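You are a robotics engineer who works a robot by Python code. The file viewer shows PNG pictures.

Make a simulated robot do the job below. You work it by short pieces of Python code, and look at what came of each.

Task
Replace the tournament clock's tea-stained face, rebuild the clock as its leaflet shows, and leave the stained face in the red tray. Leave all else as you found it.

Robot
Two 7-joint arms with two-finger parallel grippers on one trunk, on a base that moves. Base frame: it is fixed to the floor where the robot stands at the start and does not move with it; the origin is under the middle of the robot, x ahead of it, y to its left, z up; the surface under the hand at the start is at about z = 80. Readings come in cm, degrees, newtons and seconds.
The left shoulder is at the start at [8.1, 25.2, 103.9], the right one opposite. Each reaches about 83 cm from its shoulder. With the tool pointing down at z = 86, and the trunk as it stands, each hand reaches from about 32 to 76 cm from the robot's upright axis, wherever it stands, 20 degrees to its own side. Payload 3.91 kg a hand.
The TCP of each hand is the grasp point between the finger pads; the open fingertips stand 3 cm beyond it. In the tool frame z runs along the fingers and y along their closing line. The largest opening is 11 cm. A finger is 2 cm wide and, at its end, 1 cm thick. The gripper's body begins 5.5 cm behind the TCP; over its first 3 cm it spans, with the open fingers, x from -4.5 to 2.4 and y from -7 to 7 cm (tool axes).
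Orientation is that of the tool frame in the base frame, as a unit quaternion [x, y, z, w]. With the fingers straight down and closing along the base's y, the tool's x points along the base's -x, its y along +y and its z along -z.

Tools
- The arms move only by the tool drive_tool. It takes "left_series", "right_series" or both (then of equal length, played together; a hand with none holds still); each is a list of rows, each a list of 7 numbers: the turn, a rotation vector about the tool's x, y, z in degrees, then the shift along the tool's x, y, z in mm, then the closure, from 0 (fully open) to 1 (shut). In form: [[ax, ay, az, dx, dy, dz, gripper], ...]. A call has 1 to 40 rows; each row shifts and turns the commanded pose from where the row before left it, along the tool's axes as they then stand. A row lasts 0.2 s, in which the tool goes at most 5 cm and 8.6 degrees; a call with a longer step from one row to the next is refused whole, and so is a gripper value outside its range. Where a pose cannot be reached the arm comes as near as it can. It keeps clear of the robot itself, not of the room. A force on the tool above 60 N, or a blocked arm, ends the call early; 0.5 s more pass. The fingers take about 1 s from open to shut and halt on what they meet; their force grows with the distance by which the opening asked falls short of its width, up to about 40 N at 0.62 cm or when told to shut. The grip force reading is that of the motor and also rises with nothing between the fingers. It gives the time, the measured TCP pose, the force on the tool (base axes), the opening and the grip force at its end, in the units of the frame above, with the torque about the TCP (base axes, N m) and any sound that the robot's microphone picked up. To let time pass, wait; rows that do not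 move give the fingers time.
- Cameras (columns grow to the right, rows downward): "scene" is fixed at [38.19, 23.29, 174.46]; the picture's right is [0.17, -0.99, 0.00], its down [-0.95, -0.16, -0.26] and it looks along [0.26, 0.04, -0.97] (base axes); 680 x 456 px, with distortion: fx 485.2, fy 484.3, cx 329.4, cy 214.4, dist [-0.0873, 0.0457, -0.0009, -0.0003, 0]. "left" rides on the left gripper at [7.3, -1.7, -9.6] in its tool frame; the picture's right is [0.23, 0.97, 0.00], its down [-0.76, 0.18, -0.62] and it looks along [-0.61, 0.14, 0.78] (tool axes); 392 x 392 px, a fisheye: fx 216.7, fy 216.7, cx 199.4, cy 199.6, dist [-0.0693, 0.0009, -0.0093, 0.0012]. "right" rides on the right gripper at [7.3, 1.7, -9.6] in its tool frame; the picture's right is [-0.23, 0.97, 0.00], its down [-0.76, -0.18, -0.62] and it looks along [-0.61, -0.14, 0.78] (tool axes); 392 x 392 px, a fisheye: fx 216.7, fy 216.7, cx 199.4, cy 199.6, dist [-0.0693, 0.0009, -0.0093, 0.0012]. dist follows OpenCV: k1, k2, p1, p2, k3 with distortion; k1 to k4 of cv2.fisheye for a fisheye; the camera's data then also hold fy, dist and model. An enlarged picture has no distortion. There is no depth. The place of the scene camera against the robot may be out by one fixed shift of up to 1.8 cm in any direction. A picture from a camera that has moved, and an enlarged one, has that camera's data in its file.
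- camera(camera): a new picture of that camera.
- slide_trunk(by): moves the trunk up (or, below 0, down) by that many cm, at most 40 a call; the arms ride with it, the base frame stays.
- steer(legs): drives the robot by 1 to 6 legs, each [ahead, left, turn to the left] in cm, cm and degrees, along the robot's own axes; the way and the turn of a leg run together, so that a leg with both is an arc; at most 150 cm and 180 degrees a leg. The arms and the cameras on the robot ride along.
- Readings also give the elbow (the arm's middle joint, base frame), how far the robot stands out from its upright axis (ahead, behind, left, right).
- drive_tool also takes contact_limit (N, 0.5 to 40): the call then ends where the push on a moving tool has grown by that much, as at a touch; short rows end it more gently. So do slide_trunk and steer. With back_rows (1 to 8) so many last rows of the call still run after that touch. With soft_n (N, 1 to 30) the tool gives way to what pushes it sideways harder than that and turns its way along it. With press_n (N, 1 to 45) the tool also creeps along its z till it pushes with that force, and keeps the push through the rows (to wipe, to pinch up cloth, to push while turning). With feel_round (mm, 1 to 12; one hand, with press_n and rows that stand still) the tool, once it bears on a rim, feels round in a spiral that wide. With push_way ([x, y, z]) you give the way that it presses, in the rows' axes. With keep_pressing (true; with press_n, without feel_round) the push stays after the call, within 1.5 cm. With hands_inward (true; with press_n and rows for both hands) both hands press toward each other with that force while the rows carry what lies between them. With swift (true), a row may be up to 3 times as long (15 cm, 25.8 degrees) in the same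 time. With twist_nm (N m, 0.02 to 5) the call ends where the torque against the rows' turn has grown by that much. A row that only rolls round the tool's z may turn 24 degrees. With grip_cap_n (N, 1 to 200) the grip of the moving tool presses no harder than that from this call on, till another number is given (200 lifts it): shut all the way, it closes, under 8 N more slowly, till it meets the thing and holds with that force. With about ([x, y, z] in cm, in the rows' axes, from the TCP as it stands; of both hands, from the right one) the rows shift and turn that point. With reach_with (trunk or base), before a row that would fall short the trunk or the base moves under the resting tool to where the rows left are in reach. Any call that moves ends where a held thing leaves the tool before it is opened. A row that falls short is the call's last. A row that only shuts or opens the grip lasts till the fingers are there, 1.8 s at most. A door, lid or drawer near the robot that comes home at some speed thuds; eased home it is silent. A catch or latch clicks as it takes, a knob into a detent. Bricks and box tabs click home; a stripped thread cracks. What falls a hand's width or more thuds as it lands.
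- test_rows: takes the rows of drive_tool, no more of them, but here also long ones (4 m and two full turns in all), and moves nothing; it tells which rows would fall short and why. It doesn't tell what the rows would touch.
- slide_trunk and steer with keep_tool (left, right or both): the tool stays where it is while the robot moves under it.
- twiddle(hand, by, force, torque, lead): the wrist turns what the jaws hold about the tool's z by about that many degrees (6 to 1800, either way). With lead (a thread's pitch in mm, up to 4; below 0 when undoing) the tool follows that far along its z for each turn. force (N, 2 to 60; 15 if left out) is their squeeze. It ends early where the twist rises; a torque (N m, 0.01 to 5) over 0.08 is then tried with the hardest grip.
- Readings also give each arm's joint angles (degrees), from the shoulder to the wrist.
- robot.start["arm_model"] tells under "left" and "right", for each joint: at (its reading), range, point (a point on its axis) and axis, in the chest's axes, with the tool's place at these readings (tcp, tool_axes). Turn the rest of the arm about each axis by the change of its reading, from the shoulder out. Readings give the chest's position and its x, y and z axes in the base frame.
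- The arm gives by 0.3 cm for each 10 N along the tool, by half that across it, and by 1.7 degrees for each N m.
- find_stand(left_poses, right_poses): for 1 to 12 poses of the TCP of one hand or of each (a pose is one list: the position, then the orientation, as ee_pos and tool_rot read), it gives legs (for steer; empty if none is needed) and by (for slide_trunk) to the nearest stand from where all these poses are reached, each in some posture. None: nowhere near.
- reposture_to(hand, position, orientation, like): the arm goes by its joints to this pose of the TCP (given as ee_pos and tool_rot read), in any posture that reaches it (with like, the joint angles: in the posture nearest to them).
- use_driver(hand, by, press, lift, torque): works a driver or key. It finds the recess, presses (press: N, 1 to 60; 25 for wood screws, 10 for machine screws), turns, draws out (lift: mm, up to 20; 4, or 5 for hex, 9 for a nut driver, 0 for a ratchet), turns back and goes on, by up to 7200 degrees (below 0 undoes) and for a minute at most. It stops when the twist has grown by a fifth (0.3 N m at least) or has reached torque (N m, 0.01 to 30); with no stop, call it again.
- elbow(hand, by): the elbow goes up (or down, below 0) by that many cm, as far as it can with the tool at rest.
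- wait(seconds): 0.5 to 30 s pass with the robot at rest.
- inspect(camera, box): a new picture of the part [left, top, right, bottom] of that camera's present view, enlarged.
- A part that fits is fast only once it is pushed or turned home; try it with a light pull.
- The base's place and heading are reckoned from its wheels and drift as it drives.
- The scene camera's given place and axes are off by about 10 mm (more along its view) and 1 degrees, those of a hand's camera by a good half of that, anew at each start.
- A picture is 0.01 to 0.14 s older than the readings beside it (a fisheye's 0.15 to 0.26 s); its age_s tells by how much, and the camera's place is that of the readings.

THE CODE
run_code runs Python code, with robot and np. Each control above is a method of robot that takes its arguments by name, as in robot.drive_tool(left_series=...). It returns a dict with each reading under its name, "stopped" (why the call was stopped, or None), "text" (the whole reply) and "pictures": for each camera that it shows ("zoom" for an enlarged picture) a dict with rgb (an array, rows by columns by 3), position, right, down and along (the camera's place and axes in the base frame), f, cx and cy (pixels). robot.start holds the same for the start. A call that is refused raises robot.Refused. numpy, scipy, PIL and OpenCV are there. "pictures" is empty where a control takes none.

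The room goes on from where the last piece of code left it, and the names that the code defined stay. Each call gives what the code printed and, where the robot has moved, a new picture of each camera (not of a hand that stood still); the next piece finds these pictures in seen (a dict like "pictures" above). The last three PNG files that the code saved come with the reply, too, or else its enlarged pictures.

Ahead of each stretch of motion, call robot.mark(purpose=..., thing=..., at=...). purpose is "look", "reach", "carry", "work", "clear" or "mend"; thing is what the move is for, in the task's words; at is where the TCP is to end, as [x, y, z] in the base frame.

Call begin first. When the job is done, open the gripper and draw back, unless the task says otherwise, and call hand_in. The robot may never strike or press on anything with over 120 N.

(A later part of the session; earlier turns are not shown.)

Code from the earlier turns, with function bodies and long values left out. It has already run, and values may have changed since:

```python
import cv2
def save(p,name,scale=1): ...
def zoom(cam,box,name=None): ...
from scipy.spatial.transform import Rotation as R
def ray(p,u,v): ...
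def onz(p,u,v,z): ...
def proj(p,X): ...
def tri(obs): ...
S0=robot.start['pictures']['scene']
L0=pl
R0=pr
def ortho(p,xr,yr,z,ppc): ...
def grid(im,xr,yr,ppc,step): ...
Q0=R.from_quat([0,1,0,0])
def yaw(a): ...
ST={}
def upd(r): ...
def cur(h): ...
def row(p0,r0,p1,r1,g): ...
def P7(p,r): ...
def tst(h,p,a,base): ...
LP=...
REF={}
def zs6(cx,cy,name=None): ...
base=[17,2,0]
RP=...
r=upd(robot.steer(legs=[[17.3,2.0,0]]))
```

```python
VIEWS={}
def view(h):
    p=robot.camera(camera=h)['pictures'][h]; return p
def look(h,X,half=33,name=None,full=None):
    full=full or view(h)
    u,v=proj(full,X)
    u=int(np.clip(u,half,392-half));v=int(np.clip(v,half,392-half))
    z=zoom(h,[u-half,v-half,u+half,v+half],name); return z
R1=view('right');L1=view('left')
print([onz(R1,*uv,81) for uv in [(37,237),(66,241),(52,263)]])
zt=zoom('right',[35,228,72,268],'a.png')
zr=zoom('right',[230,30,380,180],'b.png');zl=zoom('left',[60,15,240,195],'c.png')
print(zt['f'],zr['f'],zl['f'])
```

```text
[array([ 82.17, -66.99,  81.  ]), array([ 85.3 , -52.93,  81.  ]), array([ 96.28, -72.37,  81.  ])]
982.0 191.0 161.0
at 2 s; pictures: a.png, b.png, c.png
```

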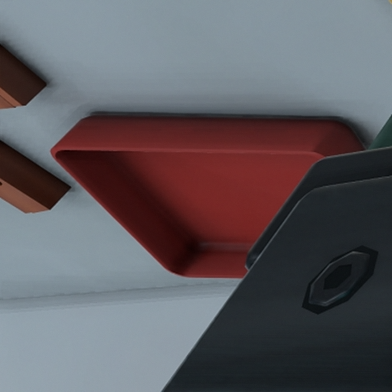

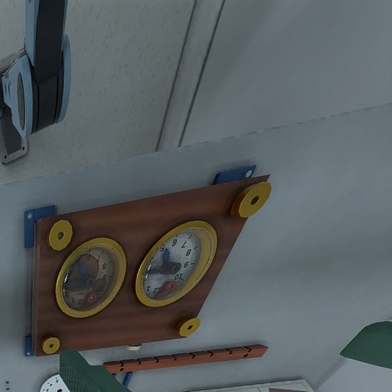

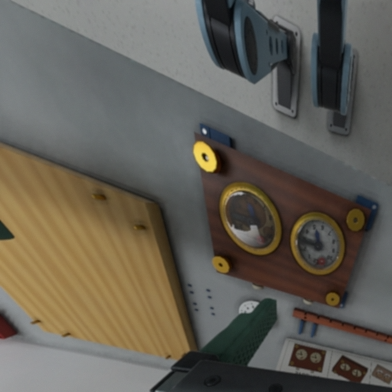

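```python
from scipy.ndimage import map_coordinates,gaussian_filter1d
from scipy.optimize import least_squares
CAL={'left':np.zeros(6),'right':np.zeros(6),'scene':np.zeros(6)}  # rotvec deg, shift cm in tool frame
def snap(h,X,rad,full=None):
    """enlarged picture round a point, with tool pose attached"""
    full=full or view(h)
    X=np.array(X,float)
    fc=corr(dict(full,h=h,tp=cur(h)[0],tr=cur(h)[1])) if h!='scene' else full
    pts=proj(fc,[X+[a*rad,b*rad,0] for a,b in((1,0),(-1,0),(0,1),(0,-1))])
    u,v=proj(fc,X); half=max(np.abs(pts-[u,v]).max(),14)
    W,H=(392,392) if h!='scene' else (680,456)
    z=zoom(h,[max(u-half,0),max(v-half,0),min(u+half,W),min(v+half,H)])
    z=dict(z,h=h)
    if h!='scene': z['tp'],z['tr']=cur(h)
    return z
def corr(p,cal=None):
    if 'h' not in p or p.get('done'): return p
    c=(cal or CAL)[p['h']]; tr=p['tr'] if p['h']!='scene' else R.identity()
    dR=R.from_rotvec(tr.apply(c[:3]),degrees=True)
    q=dict(p,done=True,position=np.array(p['position'])+tr.apply(c[3:]))
    for k in('right','down','along'): q[k]=dR.apply(np.array(p[k],float))
    return q
def rect(p,X,rad,n=300):
    X=np.array(X,float); ppc=n/(2*rad)
    return ortho(corr(p),(X[0]-rad,X[0]+rad),(X[1]-rad,X[1]+rad),X[2],ppc)[:n,:n]
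def chan(im,mode):
    im=im.astype(float)
    return {'gray':im.mean(2),'yel':(im[...,0]+im[...,1])/2-im[...,2],'g':im[...,1],'r':im[...,0],'red':im[...,0]-im[...,1],'blue':im[...,2]-im[...,0]}[mode]
def fitc(p,X,r0,band,mode='gray',pol=-1,arc=(0,360),iters=3,fixr=False):
    """circle on the level plane z=X[2]; pol=-1: falls going outward"""
    pc=corr(p);G=chan(p['rgb'],mode);c=np.array(X[:2],float);z=X[2];r=r0
    th=np.radians(np.linspace(arc[0],arc[1],120,endpoint=False))
    for it in range(iters):
        rs=r+np.linspace(-band,band,61)
        P=np.stack([c[0]+np.outer(np.cos(th),rs),c[1]+np.outer(np.sin(th),rs),np.full((len(th),61),z)],-1)
        uv=proj(pc,P.reshape(-1,3));pr=map_coordinates(G,[uv[:,1],uv[:,0]],order=1,mode='nearest').reshape(len(th),61)
        g=gaussian_filter1d(pr,1.5,axis=1,order=1); g=g*pol if pol else np.abs(g)
        k=g.argmax(1);w=g.max(1);E=P[np.arange(len(th)),k,:2];ok=(w>0.25*np.median(w))&(k>0)&(k<60)
        f=lambda q:np.linalg.norm(E[ok]-q[:2],axis=1)-(r0 if fixr else q[2])
        s=least_squares(f,[*c,r],loss='cauchy',f_scale=band/12);c=s.x[:2];r=r0 if fixr else s.x[2]
        band=max(band*0.6,0.06)
    C=np.array([*c,z]);return dict(C=C,r=r,uv=proj(pc,C),rms=float(np.median(np.abs(s.fun))),E=E[ok],p=p)
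def sheet(items,name,n=240,cols=4):
    tiles=[]
    for it in items:
        p,X,rad,lab=it[:4]; im=np.ascontiguousarray(rect(p,X,rad,n)); s=n/(2*rad)
        px=lambda q:(int(round((X[1]+rad-q[1])*s*8)),int(round((X[0]+rad-q[0])*s*8)))
        for f in it[4:]:
            cv2.circle(im,px(f['C']),int(f['r']*s*8),(0,255,0),1,cv2.LINE_AA,3);cv2.circle(im,px(f['C']),8,(0,255,0),1,cv2.LINE_AA,3)
        cv2.putText(im,lab,(3,12),0,0.42,(255,255,255),1); tiles.append(im)
    while len(tiles)%cols: tiles.append(np.zeros_like(tiles[0]))
    save(np.vstack([np.hstack(tiles[i:i+cols]) for i in range(0,len(tiles),cols)]),name)
G={}
for nm,a,b in [('nFR',(265,51),(84,43)),('nBR',(269,132),(70,115)),('nFL',(364,71),(211,61)),('nBL',(363,134),(183,139)),('bzR',(292,84),(105,74)),('bzL',(344,91),(168,84)),('sFR',(241,38),None),('sFL',None,(229,52))]:
    if a and b: G[nm],e=tri([(R1,*a),(L1,*b)]); print(nm,G[nm],e)
SN={}
items=[]
for h,full in(('right',R1),('left',L1)):
    for nm in['nFR','nBR','nFL','nBL']:
        SN[1,h,nm]=snap(h,G[nm],2.6,full); items.append((SN[1,h,nm],G[nm],2.4,h+nm))
    for nm in['bzR','bzL']: SN[1,h,nm]=snap(h,G[nm],5.3,full)
for h in('right','left'):
    for nm in['bzR','bzL']: items.append((SN[1,h,nm],G[nm],5.3,h+nm))
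sheet(items,'a.png');save(SN[1,'right','bzR'],'b.png',2);save(SN[1,'left','nFL'],'c.png',2)
```

```text
nFR [53.1   4.57 85.49] [0.17, 0.17]
nBR [65.67  3.32 85.29] [0.17, 0.17]
nFL [54.91 23.9  85.3 ] [0.09, 0.09]
nBL [67.33 22.72 85.7 ] [0.04, 0.04]
bzR [58.8   8.58 83.57] [0.24, 0.24]
bzL [59.65 18.86 84.06] [0.1, 0.1]
at 2 s; pictures: a.png, b.png, c.png
```

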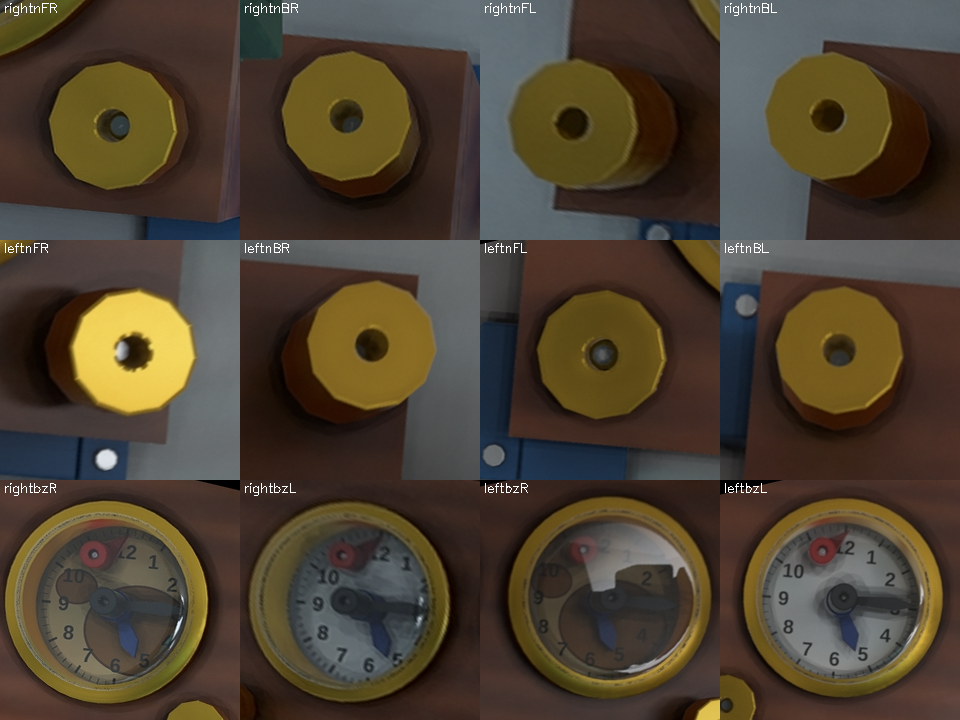

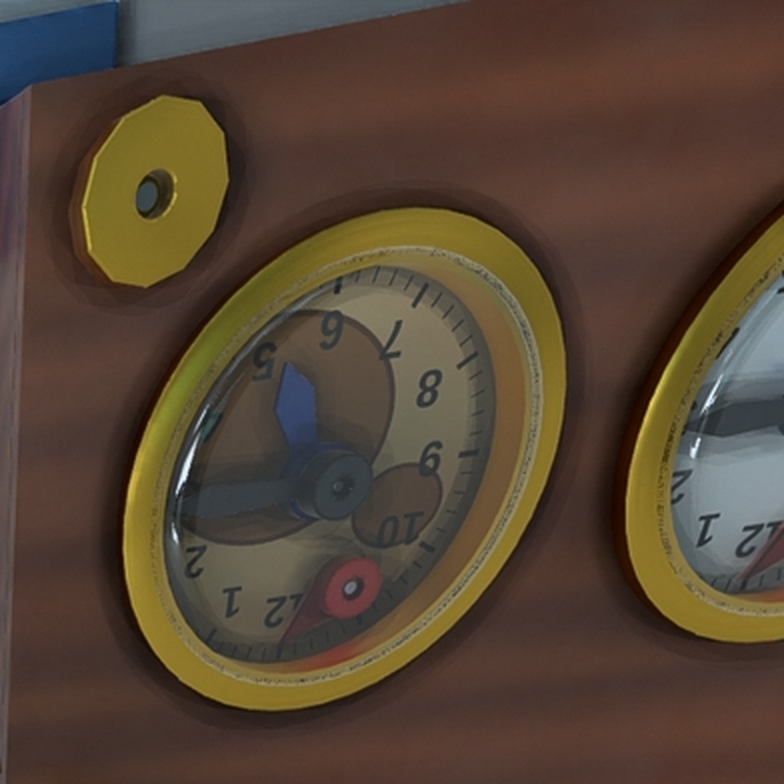

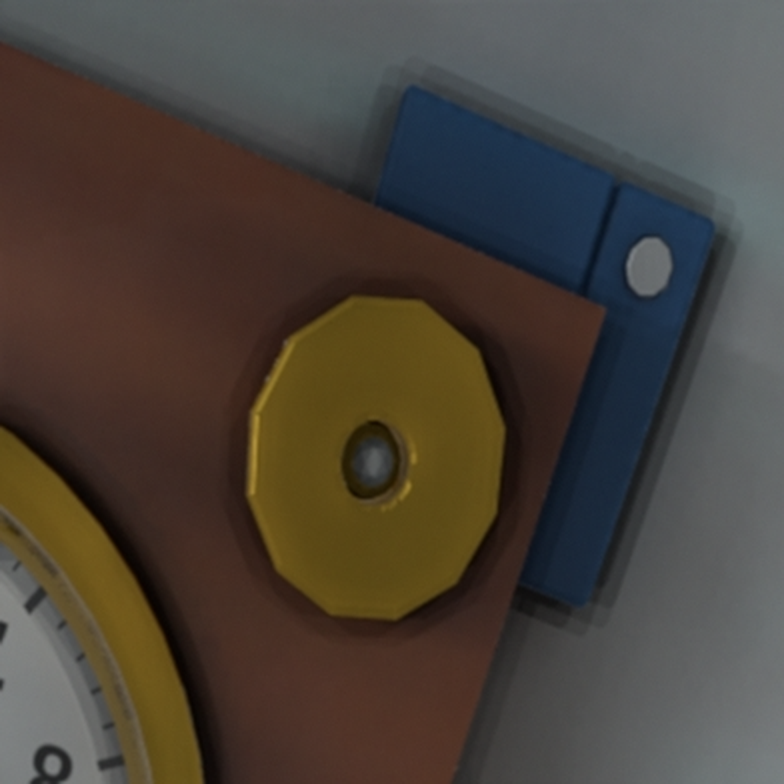

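```python
OBS=[]  # (name, picture, uv, weight)
G.update(sFR=np.array([50.6,2.9,80.9]),sFL=np.array([52.9,26.3,80.9]),sBL=np.array([68.6,24.9,80.9]),sBR=np.array([66.4,1.3,80.9]),hR=np.array([58.8,8.6,83.6]),hL=np.array([59.7,18.9,83.6]),fR=np.array([61.0,9.1,83.2]),fL=np.array([61.9,19.6,83.2]),new=np.array([77,5.5,81.3]))
items=[]
for h,full in(('right',R1),('left',L1)):
    for nm in['sFR','sFL','sBL','sBR','hR','hL','fR','fL']:
        SN[1,h,nm]=snap(h,G[nm],1.8,full); items.append((SN[1,h,nm],G[nm],1.6,h+nm))
sheet(items,'a.png')
FZ={}
FZ[1,'right',0]=zoom('right',[100,160,150,210]);FZ[1,'right',1]=zoom('right',[268,128,318,178])
FZ[1,'left',0]=zoom('left',[78,132,128,182]);FZ[1,'left',1]=zoom('left',[250,163,300,213])
save(np.hstack([FZ[1,'right',0]['rgb'],FZ[1,'right',1]['rgb']]),'b.png',1.3);save(np.hstack([FZ[1,'left',0]['rgb'],FZ[1,'left',1]['rgb']]),'c.png',1.3)
for k in FZ: FZ[k]=dict(FZ[k],h=k[1],tp=cur(k[1])[0],tr=cur(k[1])[1],w=ST[k[1]+'_gripper_width'])
```

```text
at 2 s; pictures: a.png, b.png, c.png
```

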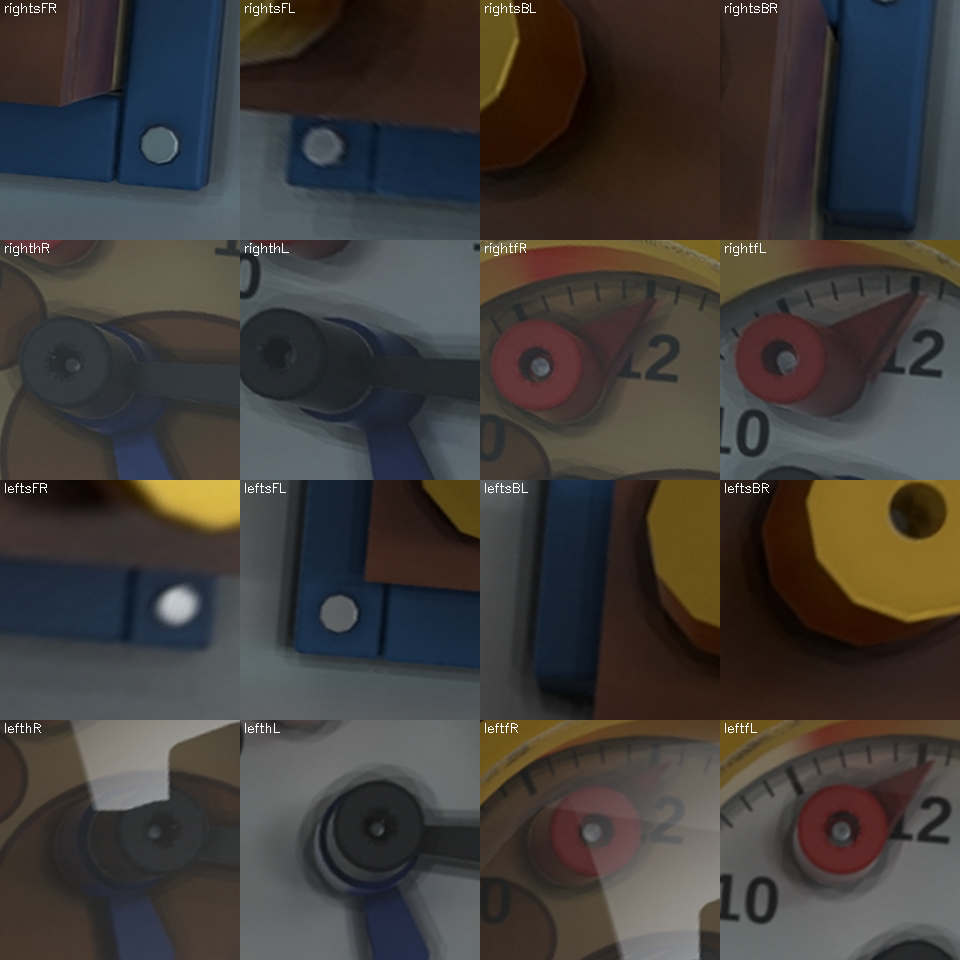

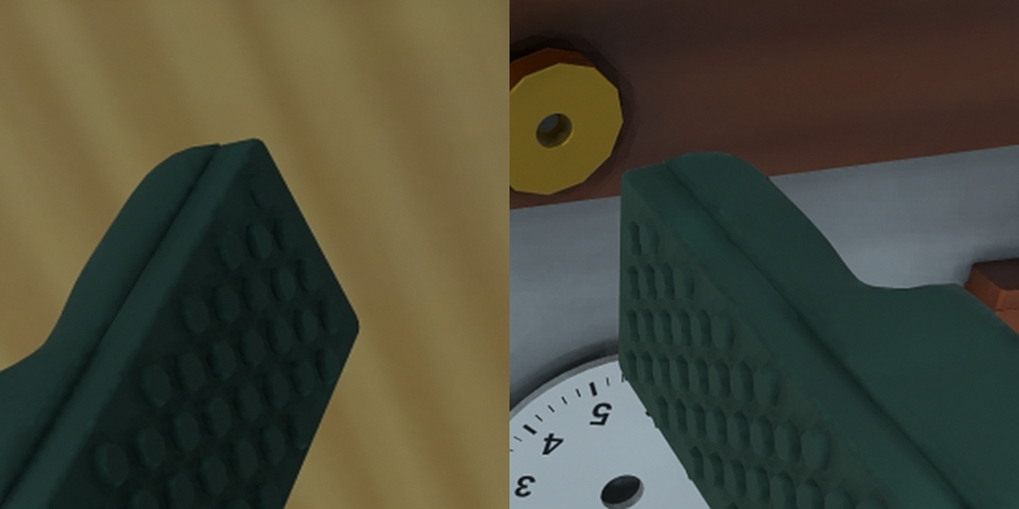

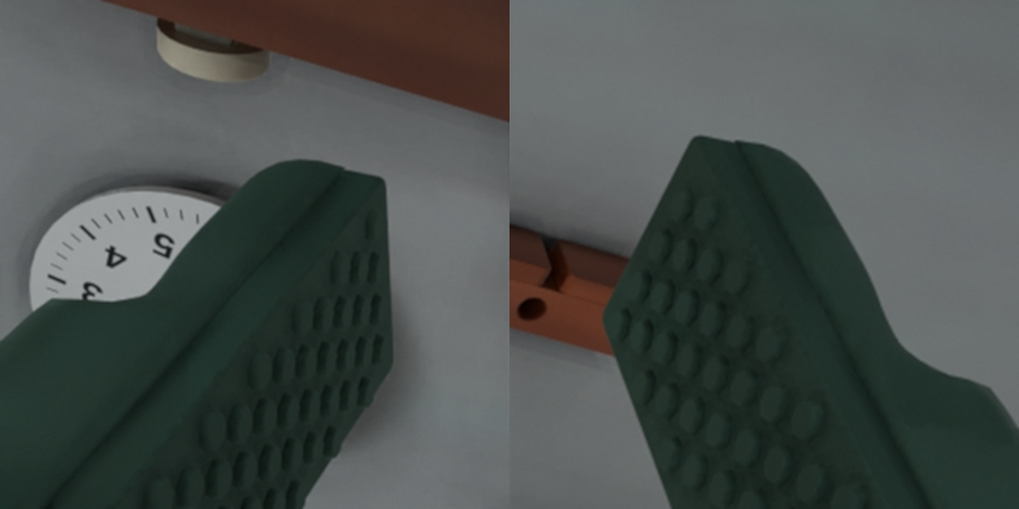

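```python
FO=[((1,'right',0),-1,+1,(198.5,106)),((1,'right',0),-1,-1,(276,251)),((1,'right',1),1,+1,(86,134)),((1,'right',1),1,-1,(84,278)),
    ((1,'left',0),-1,+1,(295,138)),((1,'left',0),-1,-1,(302,281)),((1,'left',1),1,+1,(144,104)),((1,'left',1),1,-1,(72,246))]
def toolray(p,u,v,cal=None):
    o,d=ray(corr(p,cal),u,v); return p['tr'].inv().apply(o-p['tp']),p['tr'].inv().apply(d)
for k,sy,sx,uv in FO:
    p=FZ[k];o,d=toolray(p,*uv); print(k,sy,sx,o+d*(sy*p['w']/2-o[1])/d[1],'at z=3:',o+d*(3-o[2])/d[2])
def tile2X(X,rad,n,px,py): return np.array([X[0]+rad-py*2*rad/n,X[1]+rad-px*2*rad/n,X[2]])
FIT={}
SPEC={'n':(1.25,0.25,'yel',-1),'s':(0.25,0.12,'gray',-1),'h':(0.6,0.15,'gray',0),'f':(0.6,0.15,'red',-1),'b':(4.45,0.4,'yel',-1)}
seed={('right','sFR'):(159,145),('right','sFL'):(83,146),('left','sFR'):(178,125),('left','sFL'):(99,133),('right','hR'):(66,122),('right','hL'):(40,114),('left','hR'):(162,111),('left','hL'):(139,106),('right','fR'):(57,126),('right','fL'):(61,118),('left','fR'):(116,111),('left','fL'):(122,110)}
items=[]
for h in('right','left'):
    for nm in['nFR','nBR','nFL','nBL','sFR','sFL','hR','hL','fR','fL','bzR','bzL']:
        p=SN[1,h,nm];X=G[nm]
        if (h,nm) in seed: X=tile2X(X,1.6,240,*seed[h,nm])
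        r0,b,m,pol=SPEC[nm[0]]; f=fitc(p,X,r0,b,m,pol); FIT[1,h,nm]=f
        items.append((p,f['C'],r0*1.35 if r0>0.3 else .6,h+nm,f)); print(h,nm,f['C'],round(f['r'],3),round(f['rms'],3))
sheet(items,'a.png',n=170,cols=6)
```

```text
(1, 'right', 0) -1 1 [ 0.87 -5.5   3.48] at z=3: [ 1.1  -5.24  3.  ]
(1, 'right', 0) -1 -1 [-1.12 -5.5   3.49] at z=3: [-0.81 -5.24  3.  ]
(1, 'right', 1) 1 1 [1.47 5.5  2.27] at z=3: [1.12 5.73 3.  ]
(1, 'right', 1) 1 -1 [-0.23  5.5   2.24] at z=3: [-0.71  5.74  3.  ]
(1, 'left', 0) -1 1 [ 1.42 -5.5   2.22] at z=3: [ 1.02 -5.77  3.  ]
(1, 'left', 0) -1 -1 [-0.36 -5.5   2.29] at z=3: [-0.83 -5.74  3.  ]
(1, 'left', 1) 1 1 [0.66 5.5  3.96] at z=3: [1.14 5.   3.  ]
(1, 'left', 1) 1 -1 [-1.32  5.5   3.91] at z=3: [-0.73  5.02  3.  ]
right nFR [53.    4.72 85.49] 1.258 0.008
right nBR [65.75  3.59 85.29] 1.271 0.009
right nFL [54.8 23.6 85.3] 1.196 0.026
right nBL [67.4  22.94 85.7 ] 1.255 0.01
right sFR [50.27  2.38 80.9 ] 0.241 0.004
right sFL [52.54 26.82 80.9 ] 0.252 0.014
right hR [58.82  9.34 83.6 ] 0.577 0.015
right hL [59.78 19.97 83.6 ] 0.624 0.006
right fR [60.94  9.95 83.2 ] 0.601 0.004
right fL [61.93 20.4  83.2 ] 0.605 0.006
right bzR [58.81  8.86 83.57] 4.16 0.043
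right bzL [59.59 19.33 84.06] 4.422 0.026
left nFR [53.26  4.3  85.49] 1.223 0.01
left nBR [65.96  3.1  85.29] 1.263 0.01
left nFL [55.02 23.88 85.3 ] 1.264 0.009
left nBL [67.53 22.73 85.7 ] 1.245 0.008
left sFR [50.52  2.13 80.9 ] 0.226 0.017
left sFL [52.72 26.59 80.9 ] 0.244 0.004
left hR [58.94  8.04 83.6 ] 0.548 0.009
left hL [59.89 18.66 83.6 ] 0.613 0.005
left fR [61.13  9.16 83.2 ] 0.597 0.004
left fL [62.05 19.58 83.2 ] 0.598 0.004
left bzR [58.91  8.19 83.57] 4.476 0.011
left bzL [59.77 18.74 84.06] 4.393 0.006
at 2 s; pictures: a.png
```

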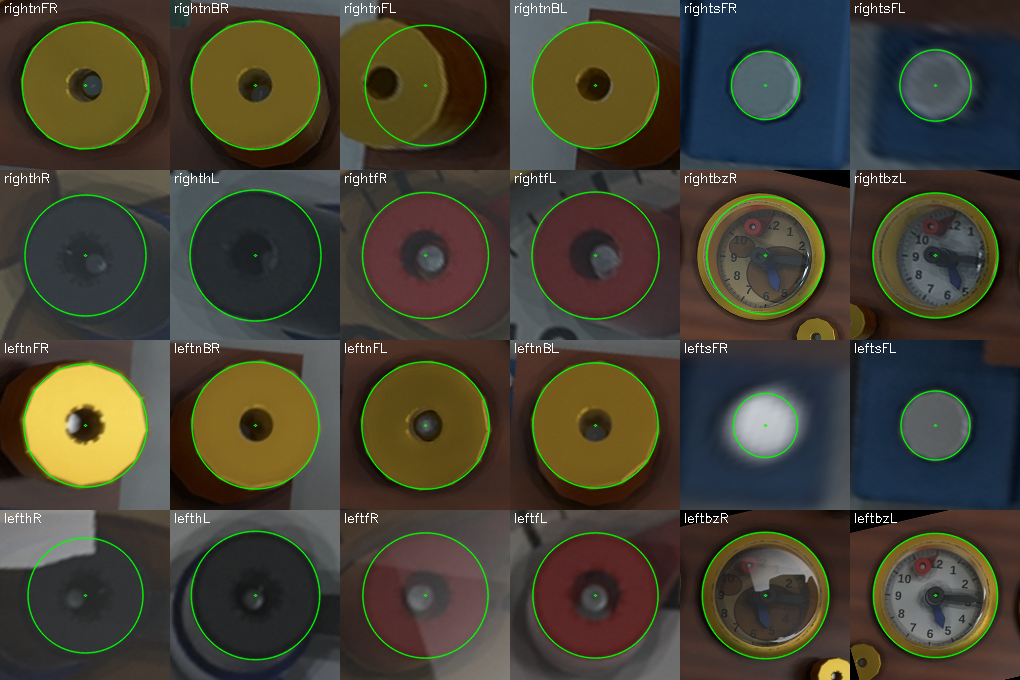

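```python
FIT[1,'right','nFL']=fitc(SN[1,'right','nFL'],[54.8,24.45,85.3],1.25,0.2,'yel',-1)
FIT[1,'right','bzR']=fitc(SN[1,'right','bzR'],[58.75,9.2,83.9],4.42,0.2,'yel',-1)
items=[(FIT[k]['p'],FIT[k]['C'],FIT[k]['r']*1.3,str(k),FIT[k]) for k in[(1,'right','nFL'),(1,'right','bzR')]]
# scene pictures
SC={'nFR':(REF['FR'],),'nBR':(REF['BR'],),'nBL':(REF['BL'],)}
for nm,p,uv,z in[('nFR',REF['stained'],(449,417),85.4),('nBR',REF['BR'],(336,228),85.4),('nBL',REF['BL'],(340,228),85.4),('hR',REF['stained'],(333,222),84.2),('fR',REF['stained'],(312,156),83.6)]:
    p=dict(p,h='scene');X=onz(p,*uv,z);r0,b,m,pol=SPEC[nm[0]];FIT[0,'scene',nm]=f=fitc(p,X,r0,b,m,pol);items.append((p,f['C'],r0*1.35,'scene'+nm,f));print(nm,f['C'],f['r'])
for nm,uv,z in[('nFL',(334,247),85.4),('sFL',(319,262),80.9),('hL',(365,229),84.2)]:
    p=dict(zs6(*uv),h='scene');X=onz(S0,*uv,z);r0,b,m,pol=SPEC[nm[0]];f=fitc(p,X,r0,b*1.5,m,pol);FIT[0,'scene',nm]=f;items.append((p,f['C'],max(r0*1.35,.8),'scene'+nm,f));print(nm,f['C'],f['r'])
sheet(items,'a.png',n=170,cols=6)
def BA(verbose=True,scene=True,zc=None):
    fits={k:f for k,f in FIT.items() if scene or k[1]!='scene'}
    names=sorted({k[2] for k in fits}); views=sorted({k[:2] for k in fits if k[1]!='scene'})
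    cams=['left','right','scene']
    x0=np.concatenate([CAL[c] for c in cams]+[G[n] for n in names]+[np.zeros(6*len(views)),[0.93,3.0]])
    raw={k:ray(f['p'],*f['uv']) for k,f in fits.items()}
    fraw=[(FZ[k],sy,sx,*ray(FZ[k],*uv)) for k,sy,sx,uv in FO]
    def res(x,det=False):
        cal={c:x[6*i:6*i+6] for i,c in enumerate(cams)};P={n:x[18+3*i:21+3*i] for i,n in enumerate(names)}
        o0=18+3*len(names);V={v:x[o0+6*i:o0+6*i+6] for i,v in enumerate(views)};a,zt=x[-2:]
        out=[];D={}
        Rc={c:R.from_rotvec(cal[c][:3],degrees=True).as_matrix() for c in cams};Rv={v:R.from_rotvec(V[v][:3],degrees=True).as_matrix() for v in views}
        for k,f in fits.items():
            o,d=raw[k];h=k[1];p=f['p']
            if h=='scene': o=o+cal[h][3:];d=Rc[h]@d;s=0.04
            else:
                T=p.setdefault('T',p['tr'].as_matrix());o=o+T@cal[h][3:];d=T@Rc[h]@T.T@d
                o=p['tp']+Rv[k[:2]]@(o-p['tp'])+V[k[:2]][3:];d=Rv[k[:2]]@d;s=0.015 if k[2][0]!='b' else 0.06
            w=P[k[2]]-o;e=w-d*(w@d);out+=list(e/s);D[k]=np.linalg.norm(e)
        for p,sy,sx,o,d in fraw:
            h=p['h'];T=p.setdefault('T',p['tr'].as_matrix());o=T.T@(o-p['tp'])+cal[h][3:];d=Rc[h]@T.T@d
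            w=np.array([sx*a,sy*p['w']/2,zt])-o;e=w-d*(w@d);out+=list(e/0.04);D['fing',h,sy,sx,p['w']]=np.linalg.norm(e)
        for c in cams: out+=list(cal[c][:3]/(0.6 if c!='scene' else 1))+list(cal[c][3:]/(0.5 if c!='scene' else 1.5))
        for v in views: out+=list(V[v][:3]/0.08)+list(V[v][3:]/0.04)
        out+=[(a-0.95)/0.1,(zt-3)/0.1]
        for grp in(['nFR','nBR','nFL','nBL'],['sFR','sFL','sBL','sBR'],['hR','hL'],['fR','fL'],['bzR','bzL']):
            g=[P[n][2] for n in grp if n in P]
            if len(g)>1: out+=list((np.array(g)-np.mean(g))/0.02)
        if zc:
            for n,z in zc.items(): out.append((P[n][2]-z)/0.04)
        return (cal,P,V,a,zt,D) if det else np.array(out)
    s=least_squares(res,x0,loss='soft_l1',f_scale=2.0)
    cal,P,V,a,zt,D=res(s.x,True)
    for c in cams: CAL[c]=cal[c].copy()
    for n in names: G[n]=P[n].copy()
    sd=np.sqrt(np.diag(np.linalg.inv(s.jac.T@s.jac)))
    if verbose:
        for i,c in enumerate(cams): print(c,cal[c],'+-',sd[6*i:6*i+6])
        for i,n in enumerate(names): print(n,P[n],'+-',sd[18+3*i:21+3*i])
        print('a,zt',round(a,3),round(zt,3),'cost',round(s.cost,1)); print('worst',[(k,round(v,3)) for k,v in sorted(D.items(),key=lambda t:-t[1])[:6]])
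        for v in views: print(v,V[v])
    return V
V=BA()
```

```text
nFR [53.53  5.77 85.4 ] 1.2761250978603376
nBR [66.37  4.36 85.4 ] 1.2846868694820934
nBL [68.55 24.23 85.4 ] 1.286754766616869
hR [59.37  9.86 84.2 ] 0.5774869411372139
fR [61.53 10.73 83.6 ] 0.5991573274100684
nFL [55.67 25.6  85.4 ] 1.285805638268119
sFL [53.25 28.07 80.9 ] 0.2140076859639233
hL [60.47 20.32 84.2 ] 0.6099754111850358
left [-0.24 -0.27  0.44  0.07  0.34 -0.21] +- [0.17 0.19 0.14 0.05 0.06 0.11]
right [-0.08  0.1   0.26 -0.18 -0.23 -0.05] +- [0.12 0.17 0.13 0.05 0.05 0.11]
scene [ 0.58  0.14  0.56 -0.26 -2.29 -0.34] +- [0.56 0.46 0.19 0.72 0.92 0.34]
bzL [59.84 19.16 84.07] +- [0.08 0.07 0.18]
bzR [58.83  8.79 84.07] +- [0.08 0.06 0.18]
fL [62.1  20.   83.48] +- [0.08 0.06 0.17]
fR [61.08  9.63 83.48] +- [0.07 0.04 0.17]
hL [59.85 19.16 84.43] +- [0.07 0.05 0.16]
hR [58.84  8.78 84.43] +- [0.07 0.04 0.16]
nBL [67.9  23.12 85.29] +- [0.09 0.07 0.16]
nBR [65.95  3.36 85.28] +- [0.08 0.04 0.16]
nFL [55.11 24.36 85.27] +- [0.07 0.07 0.16]
nFR [53.17  4.6  85.29] +- [0.06 0.04 0.16]
sFL [52.8  27.17 80.42] +- [0.08 0.09 0.19]
sFR [50.39  2.31 80.42] +- [0.07 0.05 0.19]
a,zt 0.945 3.009 cost 19.6
worst [((0, 'scene', 'sFL'), np.float64(0.281)), ((0, 'scene', 'nBL'), np.float64(0.066)), ((0, 'scene', 'nFL'), np.float64(0.03)), (('fing', 'right', 1, 1, 11.01), np.float64(0.025)), ((0, 'scene', 'nFR'), np.float64(0.025)), ((0, 'scene', 'hL'), np.float64(0.024))]
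(1, 'left') [ 0.   -0.   -0.01 -0.    0.   -0.  ]
(1, 'right') [ 0.    0.   -0.01  0.    0.    0.  ]
at 2 s; pictures: a.png
```

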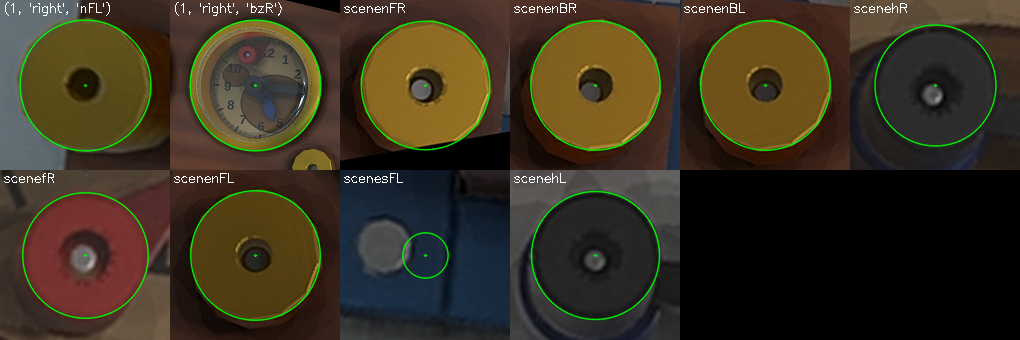

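```python
del FIT[0,'scene','sFL']; V=BA(False)
def rgrid(p,X,rad,n=480,step=0.5):
    im=np.ascontiguousarray(rect(p,X,rad,n));s=n/(2*rad)
    for x in np.arange(np.ceil((X[0]-rad)/step)*step,X[0]+rad,step):
        v=int(round((X[0]+rad-x)*s))
        for y in np.arange(np.ceil((X[1]-rad)/step)*step,X[1]+rad,step):
            u=int(round((X[1]+rad-y)*s));im[max(v-1,0):v+1,max(u-1,0):u+1]=(0,255,0)
        cv2.putText(im,'%g'%round(x,2),(0,v+4),0,0.35,(255,255,255),1)
    for y in np.arange(np.ceil((X[1]-rad)/step)*step,X[1]+rad,step):
        u=int(round((X[1]+rad-y)*s));cv2.putText(im,'%g'%round(y,2),(u-10,10),0,0.35,(255,255,255),1)
    return im
X=np.array([52.3,3.8,84.2])
save(np.hstack([rgrid(SN[1,'right','nFR'],X,2),rgrid(SN[1,'left','nFR'],X,2)]),'a.png')
X=np.array([59.3,14,84.2])
a=snap('right',X,2.5,R1);b=snap('left',X,2.5,L1)
save(np.hstack([rgrid(a,X,2),rgrid(b,X,2)]),'b.png')
X=np.array([59.3,24.2,84.2])
a=snap('right',X,2.5,R1);b=snap('left',X,2.5,L1)
X2=np.array([58.3,4.4,84.2])
c=snap('right',X2,2.5,R1);d=snap('left',X2,2.5,L1)
save(np.vstack([np.hstack([rgrid(a,X,2),rgrid(b,X,2)]),np.hstack([rgrid(c,X2,2),rgrid(d,X2,2)])]),'c.png')
print(corr(a)['position'],corr(b)['position'])
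```

```text
[ 52.99  -4.48 114.72] [ 54.9   22.67 115.41]
at 2 s; pictures: a.png, b.png, c.png
```

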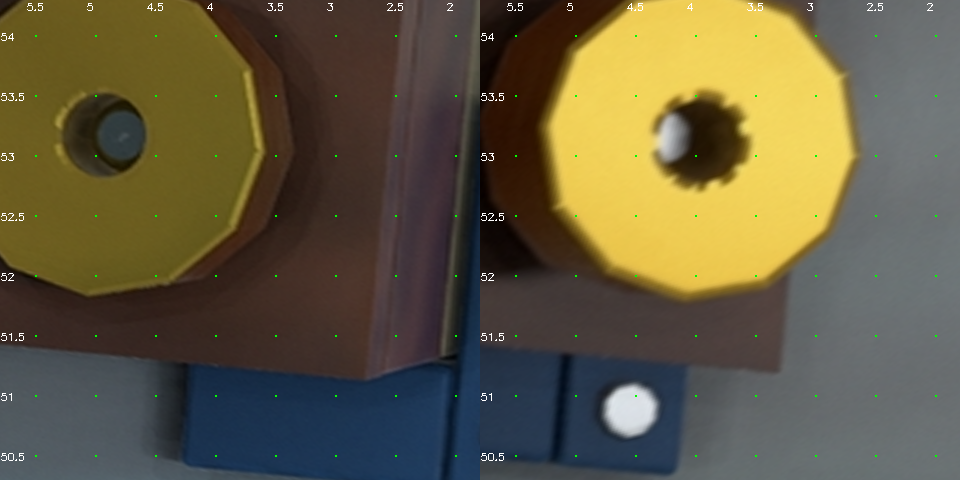

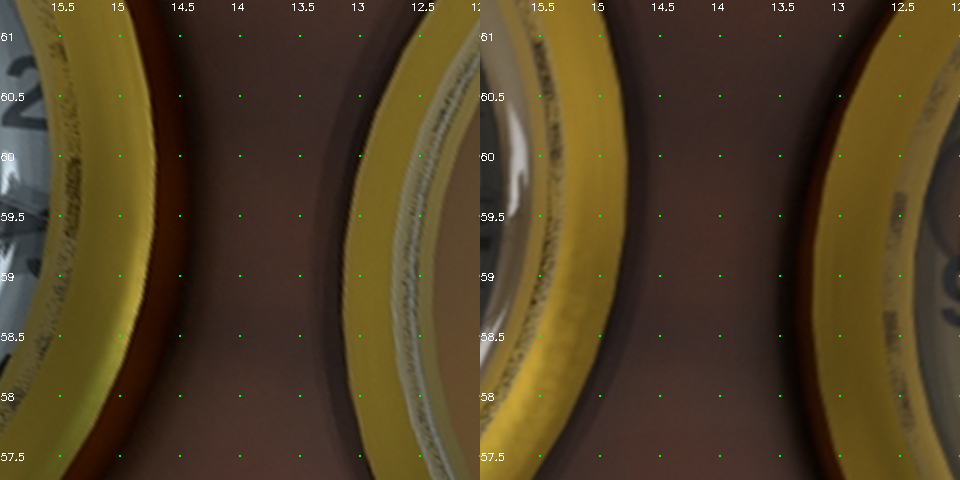

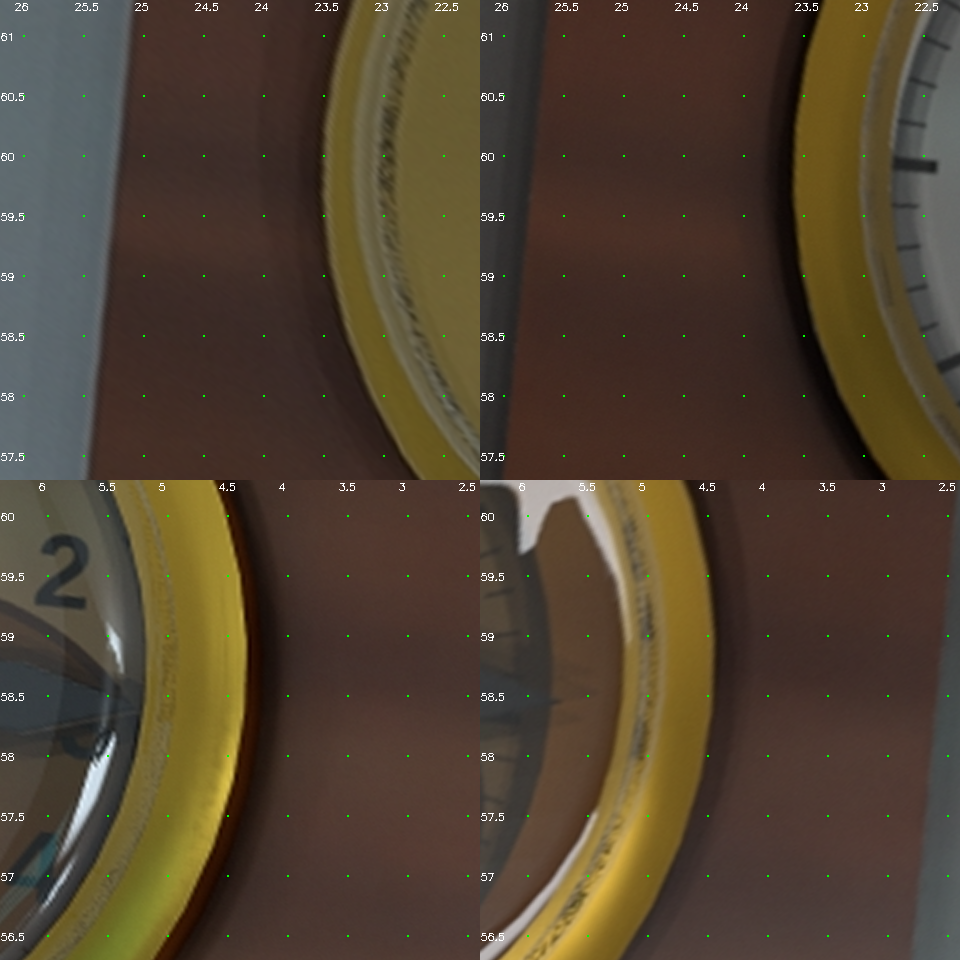

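```python
for h,p,p0 in(('right',R1,R0),('left',L1,L0)):
    print(h,cur(h)[1].inv().apply(p['position']-cur(h)[0]),R.from_quat(robot.start[h+'_tool_rot']).inv().apply(p0['position']-np.array(robot.start[h+'_ee_pos'])))
CMD={h:cur(h) for h in('left','right')}; GR={'left':0.,'right':0.}; LOG=[]
def clos(w): return float(np.clip(1-w/11.0,0,1))
def plan(h,keys,v=4.0,w=8.0,blend=3.0,acc=3,start=None,g0=None):
    """keys: (pos, rot or None, closure or None); gives the list of (pos,rot,closure), one a row"""
    p0,r0=start or CMD[h]; g=GR[h] if g0 is None else g0
    K=[np.r_[p0,0,0,0,g]];rprev=r0
    for p,r,gg in keys:
        rv=K[-1][3:6]+(((r*rprev.inv()).as_rotvec(degrees=True)) if r is not None else 0) if r is not None and False else ((r*r0.inv()).as_rotvec(degrees=True) if r is not None else K[-1][3:6])
        K.append(np.r_[p,rv,K[-1][6] if gg is None else gg])
    pts=[K[0]]
    for i in range(1,len(K)-1):
        a,b,c=K[i-1],K[i],K[i+1]
        la,lc=np.linalg.norm((b-a)[:3]),np.linalg.norm((c-b)[:3])
        bl=blend[i-1] if hasattr(blend,'__len__') else blend
        A=b+(a-b)*min(0.5,bl/max(la,1e-6));C=b+(c-b)*min(0.5,bl/max(lc,1e-6))
        pts+=[(1-t)**2*A+2*t*(1-t)*b+t*t*C for t in np.linspace(0,1,15)]
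    pts.append(K[-1]);pts=np.array(pts);d=np.diff(pts,axis=0)
    ds=np.maximum.reduce([np.linalg.norm(d[:,:3],axis=1)/v,np.linalg.norm(d[:,3:6],axis=1)/w,np.abs(d[:,6])/0.2])+1e-9
    s=np.r_[0,np.cumsum(ds)];L=s[-1]
    n=1
    while True:
        k=np.arange(n)+0.5;sp=np.minimum(1,np.minimum(k,n-k)/acc*1.0+0.0) if acc else np.ones(n)
        if sp.sum()>=L: break
        n+=1
    S=np.cumsum(sp)/sp.sum()*L
    Z=np.stack([np.interp(S,s,pts[:,j]) for j in range(7)],1)
    return [(z[:3],R.from_rotvec(z[3:6],degrees=True)*r0,float(np.clip(z[6],0,1))) for z in Z]
def torows(h,seq,start=None):
    p0,r0=start or CMD[h];rows=[]
    for p,r,g in seq: rows.append(row(p0,r0,p,r,g));p0,r0=p,r
    return rows
def yawof(r): 
    m=(r*Q0.inv()).as_euler('zyx',degrees=True); return m
def rep(r,hs):
    for h in hs:
        p,q=cur(h);print(h,'pos',p,'yaw/tilt',yawof(q),'meas-cmd',p-CMD[h][0],(q*CMD[h][1].inv()).as_rotvec(degrees=True),'F',ST[h+'_ft_force'],'T',ST[h+'_torque'],'w',ST[h+'_gripper_width'],'gf',ST[h+'_grip_force'],'elb',ST[h+'_elbow'])
    extra=[l for l in r['text'].split('\n') if not l.startswith(('left_','right_','time','trunk','robot x','stands','chest'))]
    print('t',ST['time'],'stopped:',r['stopped'],'out',ST['stands out'],extra)
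def drive(left=None,right=None,quiet=False,**kw):
    seqs={h:s for h,s in(('left',left),('right',right)) if s}
    n=max(len(s) for s in seqs.values())
    for h in seqs: seqs[h]=seqs[h]+[seqs[h][-1]]*(n-len(seqs[h]))
    for i in range(0,n,40):
        args={h+'_series':torows(h,s[i:i+40]) for h,s in seqs.items()}
        r=upd(robot.drive_tool(**args,**kw))
        for h,s in seqs.items():
            e=s[min(i+40,n)-1];CMD[h]=(np.array(e[0]),e[1]);GR[h]=e[2];LOG.append((h,CMD[h],cur(h),r['stopped']))
        if r['stopped']: break
    if not quiet: rep(r,seqs)
    return r
def check(left=None,right=None):
    args={h+'_series':torows(h,s[:40]) for h,s in(('left',left),('right',right)) if s}
    t=robot.test_rows(**args)['text']; print('test:',t[:400]); return t.startswith('every')
YC=-5.6
tgt=np.r_[G['bzL'][:2],91.5]
sq=plan('left',[(tgt,yaw(YC+90),clos(10.2))])
print(len(sq))
if check(left=sq):
    robot.mark(purpose='reach',thing='left bezel',at=[*G['bzL'][:2],86.6])
    r=drive(left=sq)
```

```text
right [ 7.22  1.74 -9.68] [ 7.35  1.71 -9.49]
left [ 7.41 -1.5  -9.45] [ 7.2  -1.67 -9.53]
14
test: every row is in reach
left pos [59.94 19.38 91.21] yaw/tilt [84.73 -0.01  0.16] meas-cmd [ 0.09  0.21 -0.29] [ 0.16 -0.01  0.33] F [0.7, -0.3, -0.1] T [0.01, -0.04, -0.04] w 10.18 gf 0.1 elb [50.58, 48.85, 110.52]
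t 5.2 stopped: None out [48.9, 31.6, 53.3, 42.2] ["left joints allow a turn about the tool's z of: [150.0, -200.0]"]
at 5 s; pictures: scene, left
```

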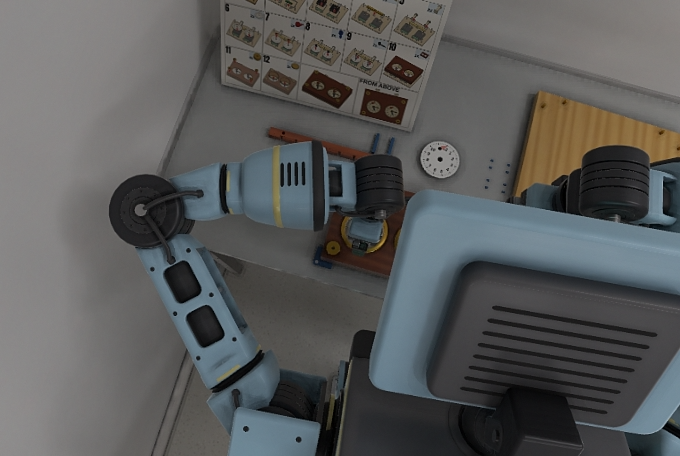

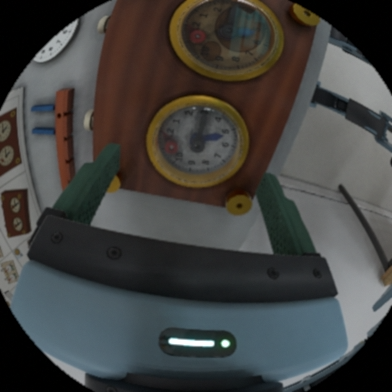

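```python
def mount(h):
    s=-1 if h=='left' else 1; a=np.radians(13.19);b=np.radians(38.56)
    rt=np.array([-s*np.sin(a),np.cos(a),0]); al=np.array([-np.sin(b)*np.cos(a),-s*np.sin(b)*np.sin(a),np.cos(b)]); dn=np.cross(al,rt)
    return np.array([7.3,s*1.7,-9.6]),R.from_matrix(np.stack([rt,dn,al],1))
def campose(h,p):
    mp,mr=mount(h);tr=R.from_matrix(np.stack([p['right'],p['down'],p['along']],1))*mr.inv()
    return np.array(p['position'])-tr.apply(mp),tr
for h,p in(('left',L0),('right',R0),('left',L1),('right',R1)): a,b=campose(h,p);print(h,a,yawof(b))
L2=view('left');a,b=campose('left',L2);print(a,yawof(b),'cmd',CMD['left'][0],yawof(CMD['left'][1]))
FULL={(1,'left'):L1,(1,'right'):R1,(2,'left'):L2}
def retag(p,full):
    p['tp'],p['tr']=campose(p['h'],full);p.pop('T',None)
for k,p in SN.items(): retag(p,FULL[k[:2]])
for k,p in FZ.items(): retag(p,FULL[k[:2]])
def tag(h,full): 
    q=dict(full,h=h);retag(q,full);return q
def snap(h,X,rad,full=None):
    full=full or view(h); X=np.array(X,float)
    fc=corr(tag(h,full)) if h!='scene' else corr(dict(full,h=h))
    pts=proj(fc,[X+[a*rad,b*rad,0] for a,b in((1,0),(-1,0),(0,1),(0,-1))])
    u,v=proj(fc,X); half=max(np.abs(pts-[u,v]).max(),14)
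    W,H=(392,392) if h!='scene' else (680,456)
    z=dict(zoom(h,[max(u-half,0),max(v-half,0),min(u+half,W),min(v+half,H)]),h=h)
    if h!='scene': retag(z,full)
    return z
def observe(vid,h,names,name='a.png'):
    full=FULL[vid,h]=view(h);items=[]
    for nm in names:
        r0,b,m,pol=SPEC[nm[0]];p=SN[vid,h,nm]=snap(h,G[nm],max(r0*1.25,1.3),full)
        f=FIT[vid,h,nm]=fitc(p,G[nm],r0,b if nm[0]!='b' else .25,m,pol);items.append((p,f['C'],max(r0*1.35,.6),h+nm,f));print(nm,f['C']-G[nm],round(f['r'],3),round(f['rms'],3))
    sheet(items,name,n=170,cols=6)
SPEC['b']=(4.42,0.25,'yel',-1)
V=BA(False)
observe(2,'left',['hL','fL','hR','fR','nFL','bzL','nFR'])
```

```text
left [ 44.82  22.11 105.56] [ 0.01 -0.05  0.01]
right [ 42.45  -7.81 104.97] [0.02 0.02 0.09]
left [ 62.28  24.01 105.6 ] [-0.19 -0.02 -0.07]
right [ 60.11  -5.98 105.08] [-0.12 -0.04 -0.17]
[59.87 19.32 91.24] [84.65 -0.06  0.06] cmd [59.85 19.17 91.5 ] [84.4  0.  -0. ]
hL [-0.08 -0.1   0.  ] 0.575 0.027
fL [0.01 0.03 0.  ] 0.676 0.027
hR [0.03 0.02 0.  ] 0.635 0.031
fR [0.11 0.02 0.  ] 0.624 0.027
nFL [-0.36  0.24  0.  ] 1.284 0.01
bzL [-0.33  0.19  0.  ] 4.472 0.006
nFR [-0.35  0.12  0.  ] 1.27 0.012
at 5 s; pictures: a.png
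```

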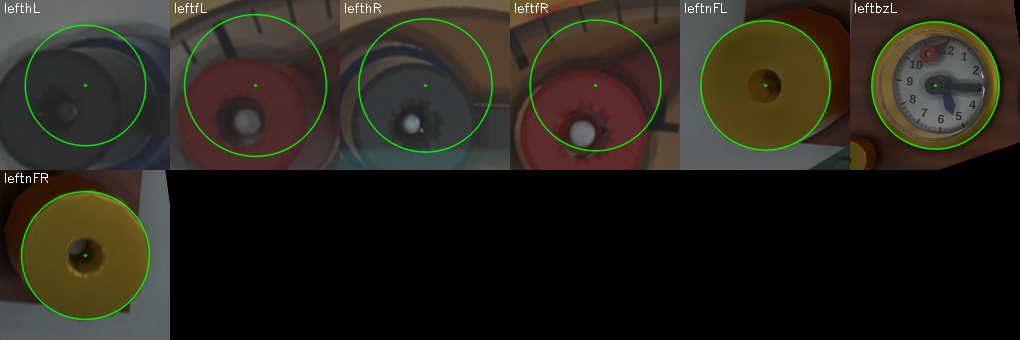

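```python
def refit(vid,h,names,off,name='a.png'):
    items=[]
    for nm in names:
        r0,b,m,pol=SPEC[nm[0]];p=SN[vid,h,nm]
        f=FIT[vid,h,nm]=fitc(p,G[nm]+[*off,0],r0,b,m,pol);items.append((p,f['C'],max(r0*1.35,.6),h+nm,f));print(nm,f['C']-G[nm],round(f['r'],3),round(f['rms'],3))
    sheet(items,name,n=170,cols=6)
refit(2,'left',['hL','fL','hR','fR'],[-0.35,0.17])
import inspect as _i
SIG=dict(vr=0.08,vp=0.07)
def BA(verbose=True,scene=True,zc=None):
    fits={k:f for k,f in FIT.items() if scene or k[1]!='scene'}
    names=sorted({k[2] for k in fits}); views=sorted({k[:2] for k in fits if k[1]!='scene'})
    cams=['left','right','scene']
    x0=np.concatenate([CAL[c] for c in cams]+[G[n] for n in names]+[np.zeros(6*len(views)),[0.93,3.0]])
    raw={k:ray(f['p'],*f['uv']) for k,f in fits.items()}
    fraw=[(FZ[k],sy,sx,*ray(FZ[k],*uv)) for k,sy,sx,uv in FO]
    def res(x,det=False):
        cal={c:x[6*i:6*i+6] for i,c in enumerate(cams)};P={n:x[18+3*i:21+3*i] for i,n in enumerate(names)}
        o0=18+3*len(names);V={v:x[o0+6*i:o0+6*i+6] for i,v in enumerate(views)};a,zt=x[-2:]
        out=[];D={}
        Rc={c:R.from_rotvec(cal[c][:3],degrees=True).as_matrix() for c in cams};Rv={v:R.from_rotvec(V[v][:3],degrees=True).as_matrix() for v in views}
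        for k,f in fits.items():
            o,d=raw[k];h=k[1];p=f['p']
            if h=='scene': o=o+cal[h][3:];d=Rc[h]@d;s=0.04
            else:
                if 'T' not in p: p['T']=p['tr'].as_matrix()
                T=p['T'];o=o+T@cal[h][3:];d=T@Rc[h]@T.T@d
                o=p['tp']+Rv[k[:2]]@(o-p['tp'])+V[k[:2]][3:];d=Rv[k[:2]]@d;s=0.015 if k[2][0]!='b' else 0.06
            w=P[k[2]]-o;e=w-d*(w@d);out+=list(e/s);D[k]=np.linalg.norm(e)
        for p,sy,sx,o,d in fraw:
            if 'T' not in p: p['T']=p['tr'].as_matrix()
            h=p['h'];T=p['T'];o=T.T@(o-p['tp'])+cal[h][3:];d=Rc[h]@T.T@d
            w=np.array([sx*a,sy*p['w']/2,zt])-o;e=w-d*(w@d);out+=list(e/0.04);D['fing',h,sy,sx,p['w']]=np.linalg.norm(e)
        for c in cams: out+=list(cal[c][:3]/(0.6 if c!='scene' else 1))+list(cal[c][3:]/(0.5 if c!='scene' else 1.5))
        for v in views: out+=list(V[v][:3]/SIG['vr'])+list(V[v][3:]/SIG['vp'])
        out+=[(a-0.95)/0.1,(zt-3)/0.1]
        for grp in(['nFR','nBR','nFL','nBL'],['sFR','sFL','sBL','sBR'],['hR','hL'],['fR','fL'],['bzR','bzL']):
            g=[P[n][2] for n in grp if n in P]
            if len(g)>1: out+=list((np.array(g)-np.mean(g))/0.02)
        if zc:
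            for n,z in zc.items(): out.append((P[n][2]-z)/0.04)
        return (cal,P,V,a,zt,D) if det else np.array(out)
    s=least_squares(res,x0,loss='soft_l1',f_scale=3.0)
    cal,P,V,a,zt,D=res(s.x,True)
    for c in cams: CAL[c]=cal[c].copy()
    for n in names: G[n]=P[n].copy()
    sd=np.sqrt(np.diag(np.linalg.inv(s.jac.T@s.jac)))
    if verbose:
        for i,c in enumerate(cams): print(c,cal[c],'+-',sd[6*i:6*i+6])
        for i,n in enumerate(names): print(n,P[n],'+-',sd[18+3*i:21+3*i])
        print('a,zt',round(a,3),round(zt,3),'cost',round(s.cost,1)); print('worst',[(k,round(float(v),3)) for k,v in sorted(D.items(),key=lambda t:-t[1])[:6]])
        for v in views: print(v,V[v])
    return V
V=BA()
```

```text
hL [-0.33  0.16  0.  ] 0.612 0.004
fL [-0.33  0.17  0.  ] 0.604 0.004
hR [-0.34  0.16  0.  ] 0.576 0.007
fR [-0.34  0.13  0.  ] 0.602 0.002
left [-0.16 -0.09  0.14  0.17  0.46 -0.14] +- [0.14 0.14 0.14 0.05 0.05 0.11]
right [-0.06  0.3  -0.03 -0.31 -0.22 -0.16] +- [0.12 0.16 0.14 0.05 0.05 0.11]
scene [-0.31  0.39  0.83 -0.07 -0.91 -0.51] +- [0.49 0.48 0.19 0.75 0.81 0.38]
bzL [59.64 19.28 84.04] +- [0.07 0.07 0.16]
bzR [58.68  8.88 84.04] +- [0.07 0.07 0.16]
fL [61.89 20.13 83.45] +- [0.06 0.06 0.15]
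fR [60.93  9.73 83.44] +- [0.06 0.05 0.15]
hL [59.64 19.27 84.39] +- [0.06 0.06 0.14]
hR [58.69  8.89 84.39] +- [0.06 0.05 0.14]
nBL [67.67 23.26 85.25] +- [0.07 0.07 0.14]
nBR [65.83  3.49 85.24] +- [0.07 0.05 0.14]
nFL [54.88 24.46 85.25] +- [0.06 0.07 0.14]
nFR [53.04  4.66 85.27] +- [0.06 0.05 0.14]
sFL [52.54 27.25 80.41] +- [0.07 0.08 0.16]
sFR [50.25  2.35 80.41] +- [0.07 0.06 0.16]
a,zt 0.945 3.009 cost 13.7
worst [(('fing', 'right', 1, -1, 11.01), 0.049), (('fing', 'left', -1, 1, 11.0), 0.044), (('fing', 'left', 1, 1, 11.0), 0.037), (('fing', 'left', -1, -1, 11.0), 0.027), ((0, 'scene', 'nFR'), 0.02), ((1, 'left', 'hR'), 0.019)]
(1, 'left') [ 0.01 -0.   -0.02 -0.03  0.01  0.05]
(1, 'right') [-0.    0.01  0.02 -0.1   0.05 -0.06]
(2, 'left') [-0.01 -0.03  0.04  0.14 -0.06  0.01]
at 5 s; pictures: a.png
```

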